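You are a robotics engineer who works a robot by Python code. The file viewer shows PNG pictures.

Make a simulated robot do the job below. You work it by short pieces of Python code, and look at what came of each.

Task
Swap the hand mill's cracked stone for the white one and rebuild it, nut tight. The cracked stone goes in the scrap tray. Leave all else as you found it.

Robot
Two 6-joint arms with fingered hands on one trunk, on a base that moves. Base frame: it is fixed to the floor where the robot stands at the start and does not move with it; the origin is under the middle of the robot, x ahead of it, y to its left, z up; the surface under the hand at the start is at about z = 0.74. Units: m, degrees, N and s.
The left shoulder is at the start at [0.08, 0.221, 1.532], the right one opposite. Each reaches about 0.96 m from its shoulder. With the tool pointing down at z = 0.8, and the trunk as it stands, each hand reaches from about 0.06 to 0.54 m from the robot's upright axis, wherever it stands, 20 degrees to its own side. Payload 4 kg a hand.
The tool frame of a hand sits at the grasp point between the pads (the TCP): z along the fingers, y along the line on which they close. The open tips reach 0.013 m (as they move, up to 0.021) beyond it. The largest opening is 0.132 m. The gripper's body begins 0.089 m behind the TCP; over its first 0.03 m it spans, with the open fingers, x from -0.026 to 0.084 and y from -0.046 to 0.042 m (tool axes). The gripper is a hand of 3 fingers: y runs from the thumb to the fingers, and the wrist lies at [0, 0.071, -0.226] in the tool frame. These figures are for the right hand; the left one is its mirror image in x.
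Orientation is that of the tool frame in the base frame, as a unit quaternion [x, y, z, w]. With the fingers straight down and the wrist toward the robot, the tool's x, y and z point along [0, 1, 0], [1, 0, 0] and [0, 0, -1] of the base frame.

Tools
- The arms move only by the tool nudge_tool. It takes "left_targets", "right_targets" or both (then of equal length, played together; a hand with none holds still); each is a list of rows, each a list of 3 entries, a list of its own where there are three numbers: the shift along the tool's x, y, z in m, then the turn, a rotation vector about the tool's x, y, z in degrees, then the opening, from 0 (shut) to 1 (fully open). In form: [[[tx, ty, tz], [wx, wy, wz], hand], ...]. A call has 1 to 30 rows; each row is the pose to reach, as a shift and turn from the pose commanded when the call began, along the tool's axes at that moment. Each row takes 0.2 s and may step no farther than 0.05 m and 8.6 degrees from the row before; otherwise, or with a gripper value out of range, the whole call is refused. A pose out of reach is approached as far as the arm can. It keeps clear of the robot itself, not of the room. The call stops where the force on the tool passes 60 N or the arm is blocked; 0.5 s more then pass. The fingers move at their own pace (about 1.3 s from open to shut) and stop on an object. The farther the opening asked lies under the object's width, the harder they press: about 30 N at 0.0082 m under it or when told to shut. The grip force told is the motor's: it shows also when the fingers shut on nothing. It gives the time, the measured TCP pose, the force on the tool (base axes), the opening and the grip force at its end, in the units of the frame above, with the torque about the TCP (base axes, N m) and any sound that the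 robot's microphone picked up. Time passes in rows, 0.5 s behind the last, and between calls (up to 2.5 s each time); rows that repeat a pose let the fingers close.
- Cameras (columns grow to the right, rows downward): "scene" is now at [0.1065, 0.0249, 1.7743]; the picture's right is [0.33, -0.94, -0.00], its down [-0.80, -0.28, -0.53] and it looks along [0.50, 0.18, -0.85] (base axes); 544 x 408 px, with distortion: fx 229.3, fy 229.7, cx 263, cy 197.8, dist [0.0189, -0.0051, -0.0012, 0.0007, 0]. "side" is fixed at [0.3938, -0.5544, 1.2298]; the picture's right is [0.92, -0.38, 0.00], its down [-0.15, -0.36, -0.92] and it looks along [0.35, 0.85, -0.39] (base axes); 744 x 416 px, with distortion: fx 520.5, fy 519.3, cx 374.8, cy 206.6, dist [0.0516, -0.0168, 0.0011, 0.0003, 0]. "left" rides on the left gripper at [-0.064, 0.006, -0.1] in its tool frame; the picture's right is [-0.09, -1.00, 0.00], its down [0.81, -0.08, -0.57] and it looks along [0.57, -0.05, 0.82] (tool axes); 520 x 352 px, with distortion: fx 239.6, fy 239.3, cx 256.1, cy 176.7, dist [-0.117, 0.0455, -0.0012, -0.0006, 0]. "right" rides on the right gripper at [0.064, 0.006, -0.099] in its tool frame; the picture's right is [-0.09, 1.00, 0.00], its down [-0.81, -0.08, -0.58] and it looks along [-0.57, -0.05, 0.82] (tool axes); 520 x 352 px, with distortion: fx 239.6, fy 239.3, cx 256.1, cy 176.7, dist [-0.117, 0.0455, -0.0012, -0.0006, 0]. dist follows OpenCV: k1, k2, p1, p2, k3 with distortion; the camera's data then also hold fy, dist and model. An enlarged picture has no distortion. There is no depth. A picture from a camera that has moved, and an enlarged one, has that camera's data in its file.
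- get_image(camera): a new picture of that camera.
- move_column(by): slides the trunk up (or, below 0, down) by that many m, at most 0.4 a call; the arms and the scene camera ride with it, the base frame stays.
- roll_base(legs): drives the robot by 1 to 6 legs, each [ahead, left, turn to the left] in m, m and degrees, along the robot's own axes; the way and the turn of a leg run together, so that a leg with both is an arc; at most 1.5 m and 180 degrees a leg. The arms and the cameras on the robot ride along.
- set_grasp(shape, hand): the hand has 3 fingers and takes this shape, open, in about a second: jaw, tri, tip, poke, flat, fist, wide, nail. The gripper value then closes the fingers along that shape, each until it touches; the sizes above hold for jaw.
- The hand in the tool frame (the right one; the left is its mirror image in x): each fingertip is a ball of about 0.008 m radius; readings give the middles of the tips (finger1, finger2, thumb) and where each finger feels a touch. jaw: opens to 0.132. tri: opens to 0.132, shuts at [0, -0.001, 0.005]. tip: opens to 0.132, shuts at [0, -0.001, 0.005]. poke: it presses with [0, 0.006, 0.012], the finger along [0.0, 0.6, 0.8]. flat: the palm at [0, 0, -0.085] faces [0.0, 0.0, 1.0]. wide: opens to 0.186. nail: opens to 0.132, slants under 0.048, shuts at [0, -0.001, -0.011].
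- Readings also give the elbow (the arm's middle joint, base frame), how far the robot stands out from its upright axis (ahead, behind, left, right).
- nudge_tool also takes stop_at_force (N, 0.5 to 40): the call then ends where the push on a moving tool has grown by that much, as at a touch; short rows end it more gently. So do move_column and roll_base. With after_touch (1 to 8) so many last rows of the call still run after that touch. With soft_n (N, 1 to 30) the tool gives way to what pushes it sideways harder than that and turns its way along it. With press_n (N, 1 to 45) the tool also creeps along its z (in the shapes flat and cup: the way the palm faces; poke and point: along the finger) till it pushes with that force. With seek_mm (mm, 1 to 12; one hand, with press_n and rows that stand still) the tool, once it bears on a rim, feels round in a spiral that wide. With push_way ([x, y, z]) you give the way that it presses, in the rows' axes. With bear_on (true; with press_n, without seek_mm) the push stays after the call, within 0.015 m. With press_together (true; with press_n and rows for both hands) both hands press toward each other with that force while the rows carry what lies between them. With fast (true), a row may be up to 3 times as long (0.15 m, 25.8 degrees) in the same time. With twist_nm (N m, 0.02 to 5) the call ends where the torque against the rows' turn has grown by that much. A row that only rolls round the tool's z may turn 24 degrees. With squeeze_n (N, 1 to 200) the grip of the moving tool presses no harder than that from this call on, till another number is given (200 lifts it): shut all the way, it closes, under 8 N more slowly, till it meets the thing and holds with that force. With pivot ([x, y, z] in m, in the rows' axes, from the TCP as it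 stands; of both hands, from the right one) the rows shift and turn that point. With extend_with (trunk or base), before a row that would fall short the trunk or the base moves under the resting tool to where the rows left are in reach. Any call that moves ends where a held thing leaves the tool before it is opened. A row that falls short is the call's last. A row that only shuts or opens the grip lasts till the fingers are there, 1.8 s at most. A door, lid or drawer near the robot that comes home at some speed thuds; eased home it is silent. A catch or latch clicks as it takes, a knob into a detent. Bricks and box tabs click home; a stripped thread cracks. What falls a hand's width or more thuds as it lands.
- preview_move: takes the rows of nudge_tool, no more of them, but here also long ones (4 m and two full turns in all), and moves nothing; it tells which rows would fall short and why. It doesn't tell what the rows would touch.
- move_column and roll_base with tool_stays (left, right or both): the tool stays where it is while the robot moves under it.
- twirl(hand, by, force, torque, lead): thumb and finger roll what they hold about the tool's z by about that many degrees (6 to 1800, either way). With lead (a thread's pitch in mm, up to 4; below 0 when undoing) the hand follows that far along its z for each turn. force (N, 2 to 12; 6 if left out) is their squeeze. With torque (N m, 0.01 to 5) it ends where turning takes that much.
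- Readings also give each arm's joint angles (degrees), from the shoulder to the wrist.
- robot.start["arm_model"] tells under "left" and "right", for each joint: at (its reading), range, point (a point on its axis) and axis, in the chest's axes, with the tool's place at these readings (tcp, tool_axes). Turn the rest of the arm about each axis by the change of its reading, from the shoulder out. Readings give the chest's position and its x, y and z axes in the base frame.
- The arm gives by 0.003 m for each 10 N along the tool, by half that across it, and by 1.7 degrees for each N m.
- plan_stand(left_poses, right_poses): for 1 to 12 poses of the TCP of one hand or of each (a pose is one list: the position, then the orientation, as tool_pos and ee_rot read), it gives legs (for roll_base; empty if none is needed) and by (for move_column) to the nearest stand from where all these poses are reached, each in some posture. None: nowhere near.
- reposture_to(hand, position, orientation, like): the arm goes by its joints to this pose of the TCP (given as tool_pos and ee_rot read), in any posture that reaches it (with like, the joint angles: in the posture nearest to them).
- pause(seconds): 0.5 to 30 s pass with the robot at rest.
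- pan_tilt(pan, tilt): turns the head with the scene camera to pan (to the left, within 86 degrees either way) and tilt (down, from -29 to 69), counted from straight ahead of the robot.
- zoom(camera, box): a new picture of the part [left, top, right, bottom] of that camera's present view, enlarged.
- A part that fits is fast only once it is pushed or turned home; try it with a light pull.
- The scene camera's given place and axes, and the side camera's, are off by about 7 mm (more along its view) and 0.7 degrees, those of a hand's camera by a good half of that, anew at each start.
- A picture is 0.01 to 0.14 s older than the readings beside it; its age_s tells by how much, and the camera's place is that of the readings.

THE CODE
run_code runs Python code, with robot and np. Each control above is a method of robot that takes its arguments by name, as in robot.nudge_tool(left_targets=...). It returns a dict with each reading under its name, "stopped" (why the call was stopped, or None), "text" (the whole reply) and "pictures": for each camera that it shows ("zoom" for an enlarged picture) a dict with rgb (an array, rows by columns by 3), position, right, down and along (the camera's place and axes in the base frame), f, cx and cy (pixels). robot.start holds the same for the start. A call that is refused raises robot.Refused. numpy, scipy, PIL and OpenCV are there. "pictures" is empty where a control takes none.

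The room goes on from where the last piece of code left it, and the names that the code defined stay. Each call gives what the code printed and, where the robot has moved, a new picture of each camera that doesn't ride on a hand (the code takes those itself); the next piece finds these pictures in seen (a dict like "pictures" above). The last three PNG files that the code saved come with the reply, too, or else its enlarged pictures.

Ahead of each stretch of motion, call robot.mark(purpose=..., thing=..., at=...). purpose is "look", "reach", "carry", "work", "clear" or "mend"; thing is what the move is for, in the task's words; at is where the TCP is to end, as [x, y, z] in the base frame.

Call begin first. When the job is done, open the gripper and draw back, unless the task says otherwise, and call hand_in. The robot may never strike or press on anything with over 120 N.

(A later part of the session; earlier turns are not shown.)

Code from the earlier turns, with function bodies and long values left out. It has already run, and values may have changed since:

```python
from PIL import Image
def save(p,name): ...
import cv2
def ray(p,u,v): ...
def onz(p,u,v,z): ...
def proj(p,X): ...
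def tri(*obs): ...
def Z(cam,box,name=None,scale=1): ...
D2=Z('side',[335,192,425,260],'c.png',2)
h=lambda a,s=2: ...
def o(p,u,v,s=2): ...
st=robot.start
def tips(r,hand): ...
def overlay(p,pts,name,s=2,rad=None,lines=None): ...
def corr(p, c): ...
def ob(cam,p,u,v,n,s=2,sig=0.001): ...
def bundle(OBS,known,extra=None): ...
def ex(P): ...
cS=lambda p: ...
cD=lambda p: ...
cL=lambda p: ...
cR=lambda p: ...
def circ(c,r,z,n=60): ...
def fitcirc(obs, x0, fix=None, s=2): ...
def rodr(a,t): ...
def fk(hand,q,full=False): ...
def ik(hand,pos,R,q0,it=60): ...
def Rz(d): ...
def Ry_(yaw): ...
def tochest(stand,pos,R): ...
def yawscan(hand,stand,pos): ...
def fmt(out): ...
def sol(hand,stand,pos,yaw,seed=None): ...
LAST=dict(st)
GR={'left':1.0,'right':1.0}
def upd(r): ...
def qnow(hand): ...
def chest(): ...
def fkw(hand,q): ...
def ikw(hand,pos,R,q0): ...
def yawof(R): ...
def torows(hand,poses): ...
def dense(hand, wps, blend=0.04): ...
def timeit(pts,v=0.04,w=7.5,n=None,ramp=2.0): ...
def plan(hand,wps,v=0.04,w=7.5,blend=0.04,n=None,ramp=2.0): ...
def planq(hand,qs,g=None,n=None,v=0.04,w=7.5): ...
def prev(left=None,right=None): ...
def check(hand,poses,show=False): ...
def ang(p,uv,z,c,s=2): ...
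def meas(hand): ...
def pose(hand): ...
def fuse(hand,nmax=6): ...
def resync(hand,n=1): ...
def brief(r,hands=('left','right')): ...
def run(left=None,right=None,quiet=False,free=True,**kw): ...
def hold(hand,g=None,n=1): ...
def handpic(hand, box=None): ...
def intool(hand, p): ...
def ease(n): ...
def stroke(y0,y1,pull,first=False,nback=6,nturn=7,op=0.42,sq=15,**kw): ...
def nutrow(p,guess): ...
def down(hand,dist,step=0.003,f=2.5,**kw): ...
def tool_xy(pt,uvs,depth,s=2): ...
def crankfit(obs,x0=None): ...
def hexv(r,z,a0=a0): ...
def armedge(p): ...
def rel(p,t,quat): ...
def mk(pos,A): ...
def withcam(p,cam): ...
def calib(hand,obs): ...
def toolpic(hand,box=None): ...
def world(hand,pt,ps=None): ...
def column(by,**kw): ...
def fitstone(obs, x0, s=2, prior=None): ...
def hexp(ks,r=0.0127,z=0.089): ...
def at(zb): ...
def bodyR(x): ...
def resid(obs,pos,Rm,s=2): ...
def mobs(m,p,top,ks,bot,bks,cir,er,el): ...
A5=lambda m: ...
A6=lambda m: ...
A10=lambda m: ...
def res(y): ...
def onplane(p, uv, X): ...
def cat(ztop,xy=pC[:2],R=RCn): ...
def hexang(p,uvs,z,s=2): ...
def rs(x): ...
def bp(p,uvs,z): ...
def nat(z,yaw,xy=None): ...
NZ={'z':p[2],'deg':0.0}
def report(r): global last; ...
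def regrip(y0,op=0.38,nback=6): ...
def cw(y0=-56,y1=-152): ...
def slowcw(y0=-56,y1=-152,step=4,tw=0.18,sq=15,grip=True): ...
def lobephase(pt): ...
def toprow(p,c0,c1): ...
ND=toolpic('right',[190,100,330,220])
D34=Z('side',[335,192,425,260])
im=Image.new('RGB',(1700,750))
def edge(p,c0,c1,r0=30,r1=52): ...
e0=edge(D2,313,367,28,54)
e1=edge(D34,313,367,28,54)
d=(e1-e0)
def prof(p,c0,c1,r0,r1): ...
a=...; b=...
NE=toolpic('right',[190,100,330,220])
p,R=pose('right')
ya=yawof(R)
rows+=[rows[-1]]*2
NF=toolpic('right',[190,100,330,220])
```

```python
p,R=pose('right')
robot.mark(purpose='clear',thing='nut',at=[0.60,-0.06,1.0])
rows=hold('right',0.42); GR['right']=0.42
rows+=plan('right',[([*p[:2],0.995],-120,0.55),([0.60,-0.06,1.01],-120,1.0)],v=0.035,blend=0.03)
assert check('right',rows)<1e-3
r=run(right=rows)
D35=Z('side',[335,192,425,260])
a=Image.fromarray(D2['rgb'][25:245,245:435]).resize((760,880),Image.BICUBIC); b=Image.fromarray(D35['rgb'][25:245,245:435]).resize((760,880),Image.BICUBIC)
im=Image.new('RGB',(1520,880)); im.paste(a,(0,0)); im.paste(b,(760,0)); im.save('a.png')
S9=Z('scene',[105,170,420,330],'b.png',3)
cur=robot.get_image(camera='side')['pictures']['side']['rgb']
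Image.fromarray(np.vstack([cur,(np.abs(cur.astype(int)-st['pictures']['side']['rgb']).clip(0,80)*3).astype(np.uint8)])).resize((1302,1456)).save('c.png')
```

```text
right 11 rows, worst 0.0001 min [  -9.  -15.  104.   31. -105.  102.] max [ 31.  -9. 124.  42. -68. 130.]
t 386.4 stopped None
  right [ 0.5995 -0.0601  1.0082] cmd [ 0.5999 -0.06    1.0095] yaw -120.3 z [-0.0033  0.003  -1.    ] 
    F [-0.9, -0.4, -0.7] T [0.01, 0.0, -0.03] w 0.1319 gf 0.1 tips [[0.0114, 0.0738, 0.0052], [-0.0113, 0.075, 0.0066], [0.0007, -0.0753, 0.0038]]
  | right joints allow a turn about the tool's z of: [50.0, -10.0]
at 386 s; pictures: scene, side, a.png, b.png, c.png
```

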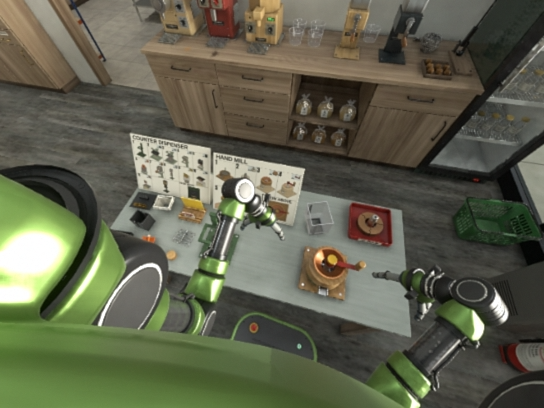

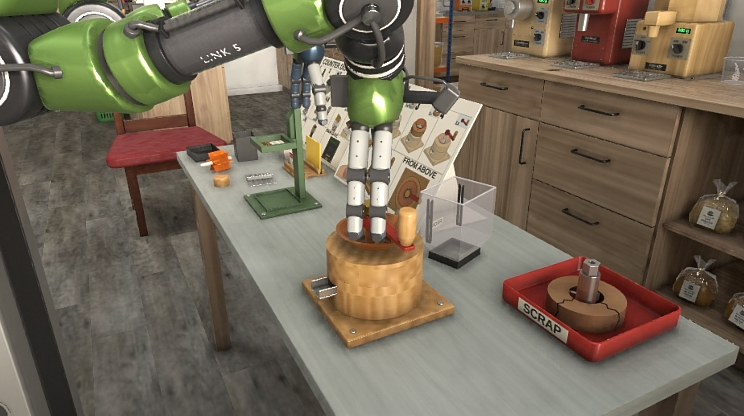

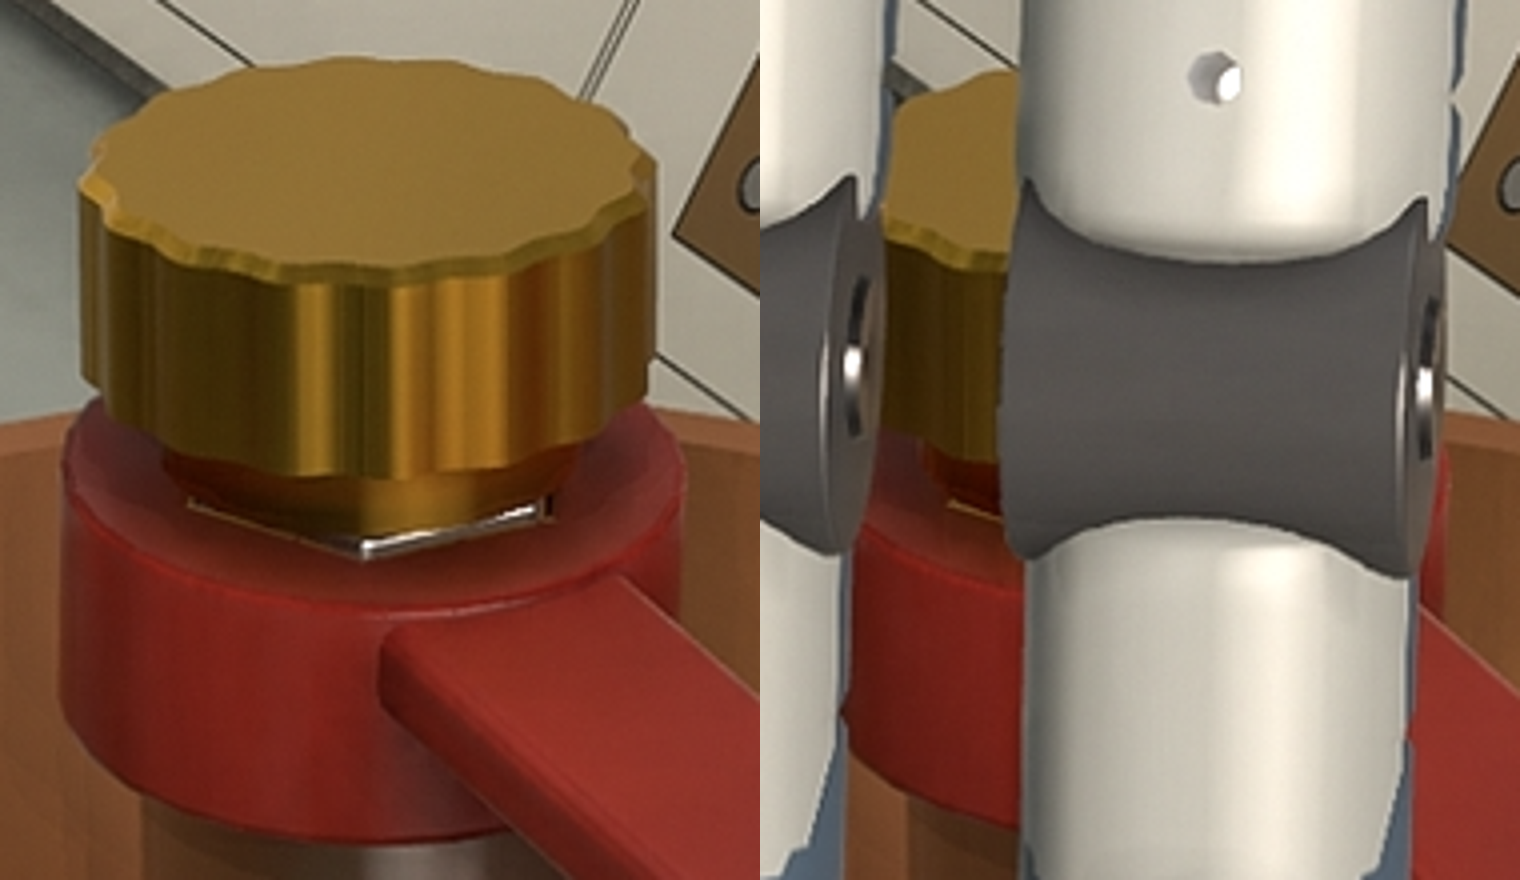

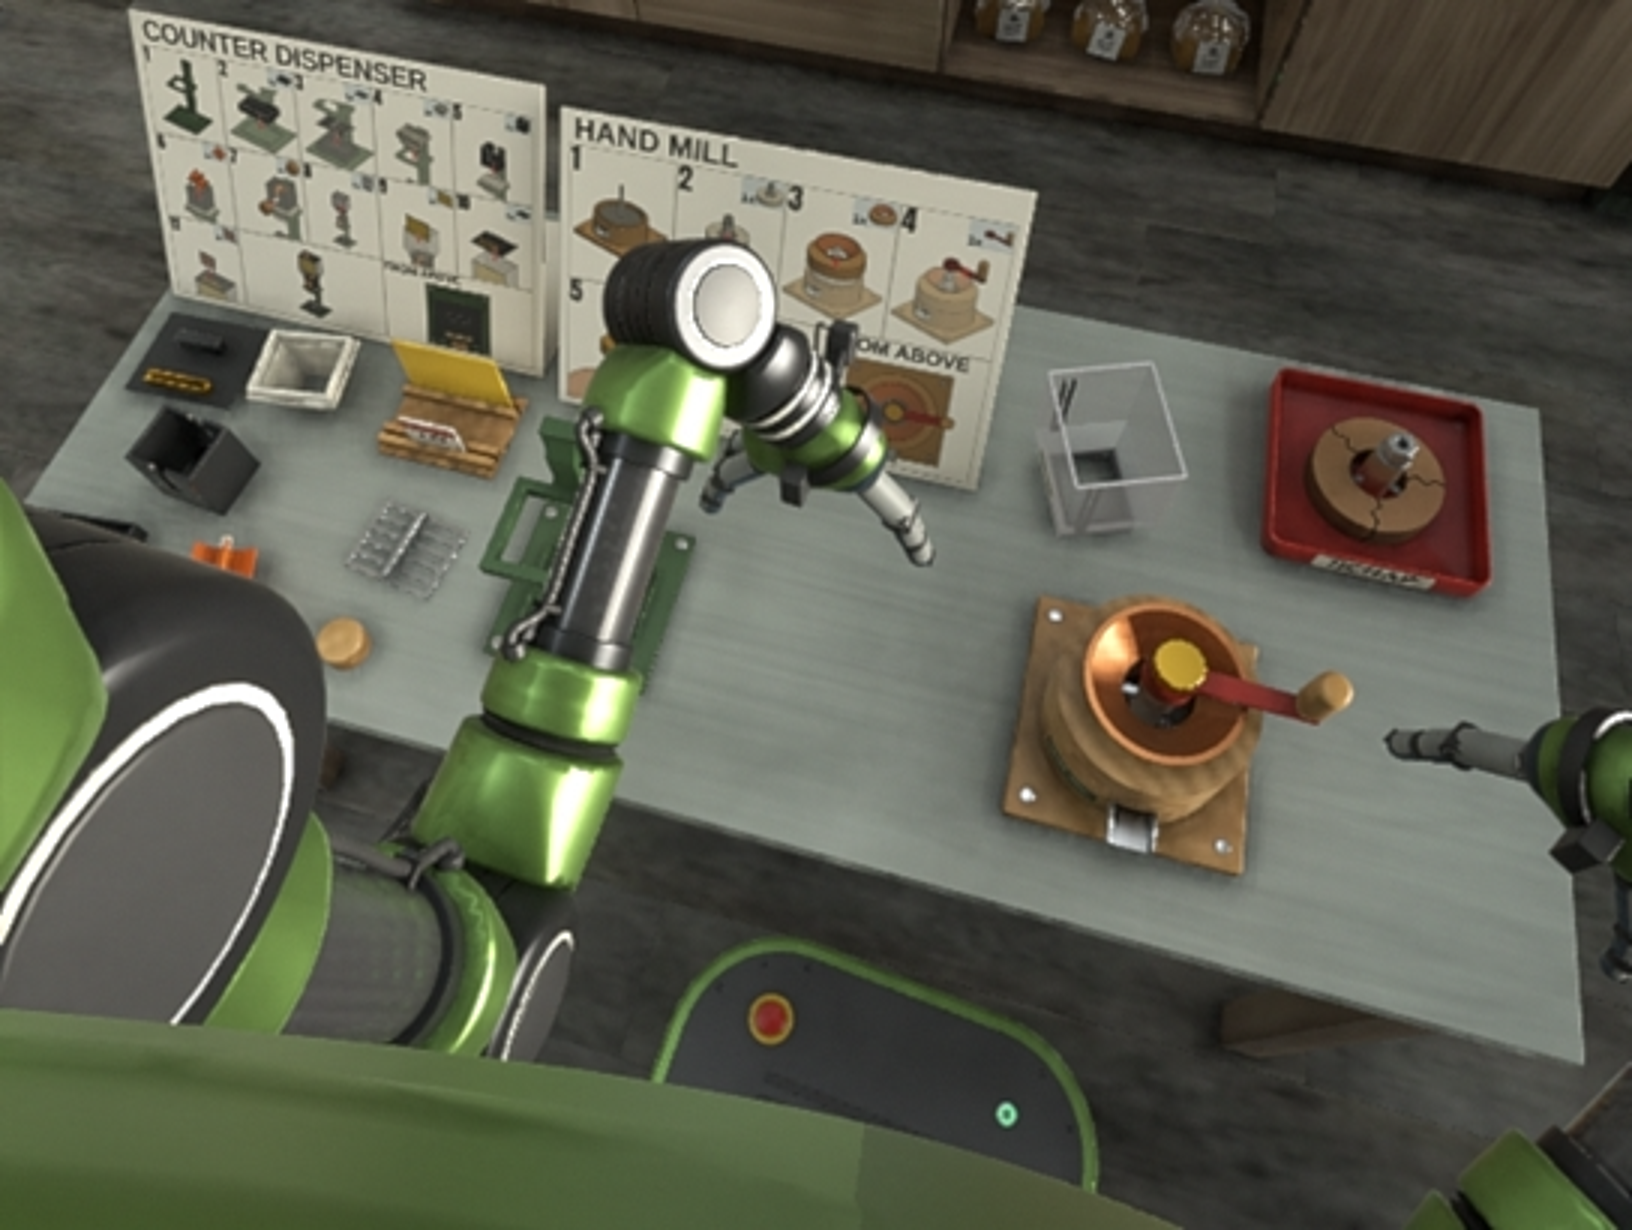

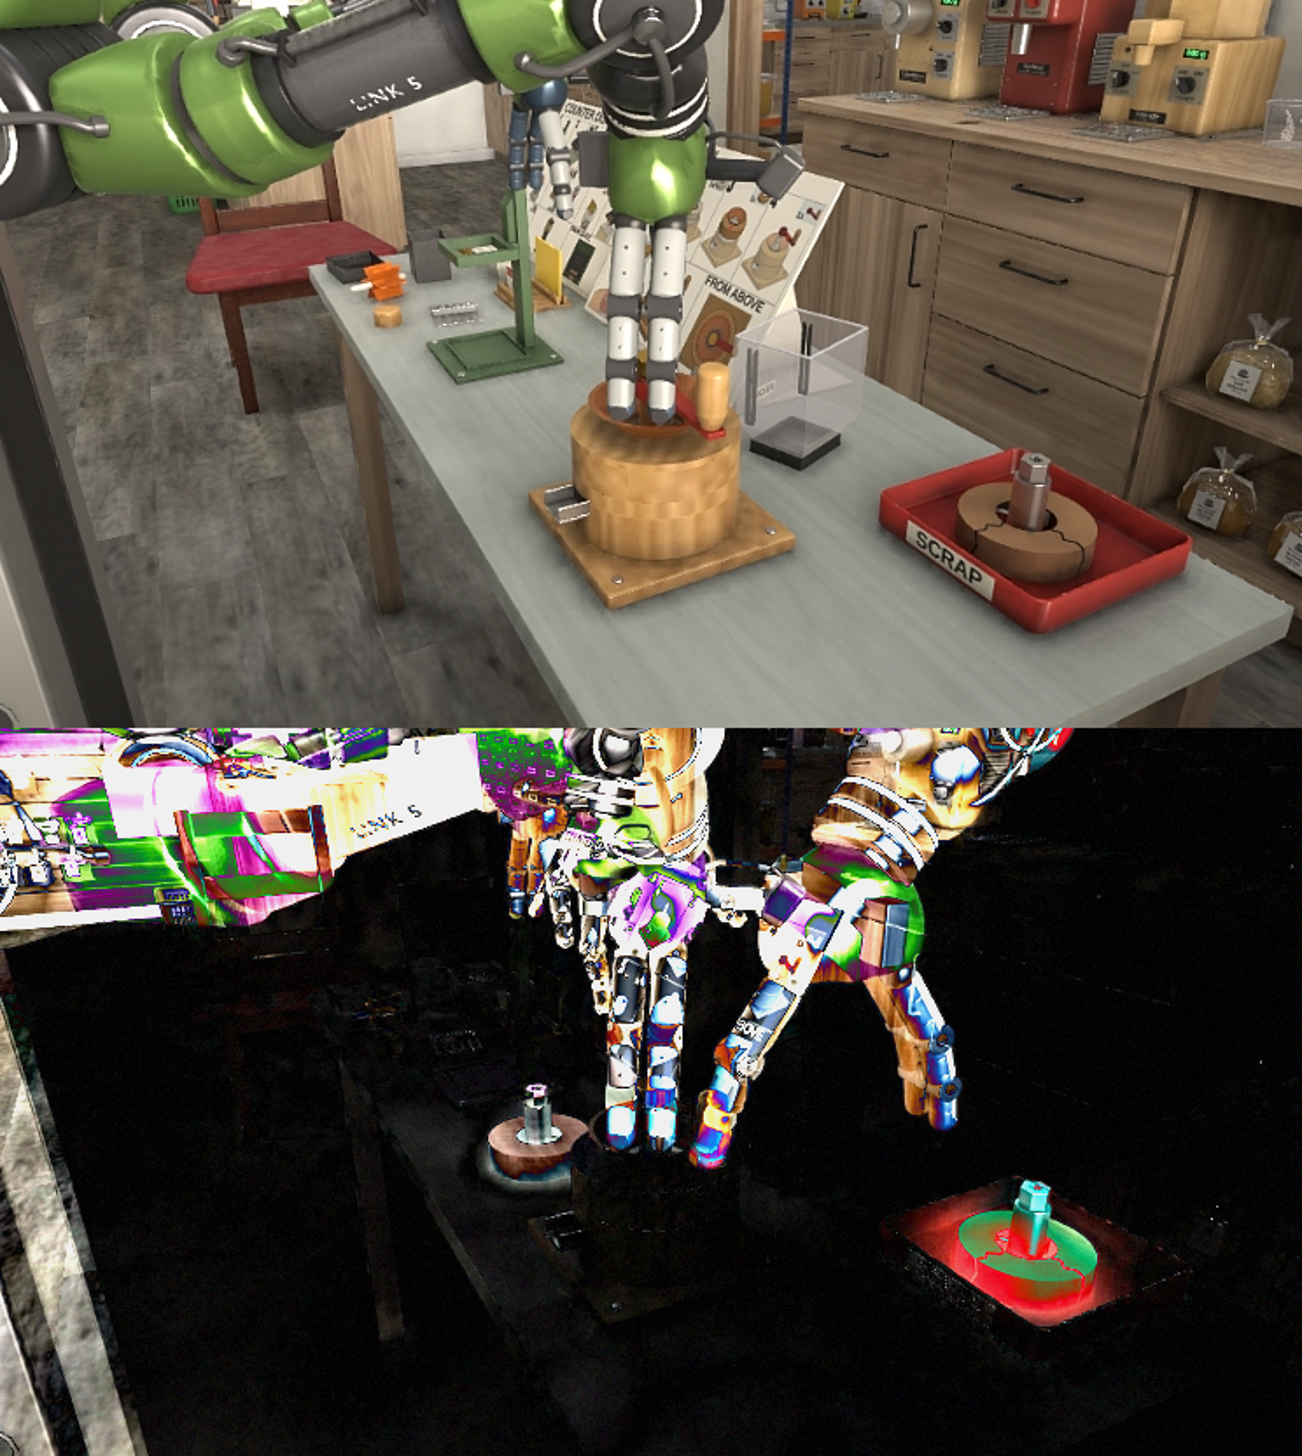

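Request:
hand_in()

```text
Handed in.
```

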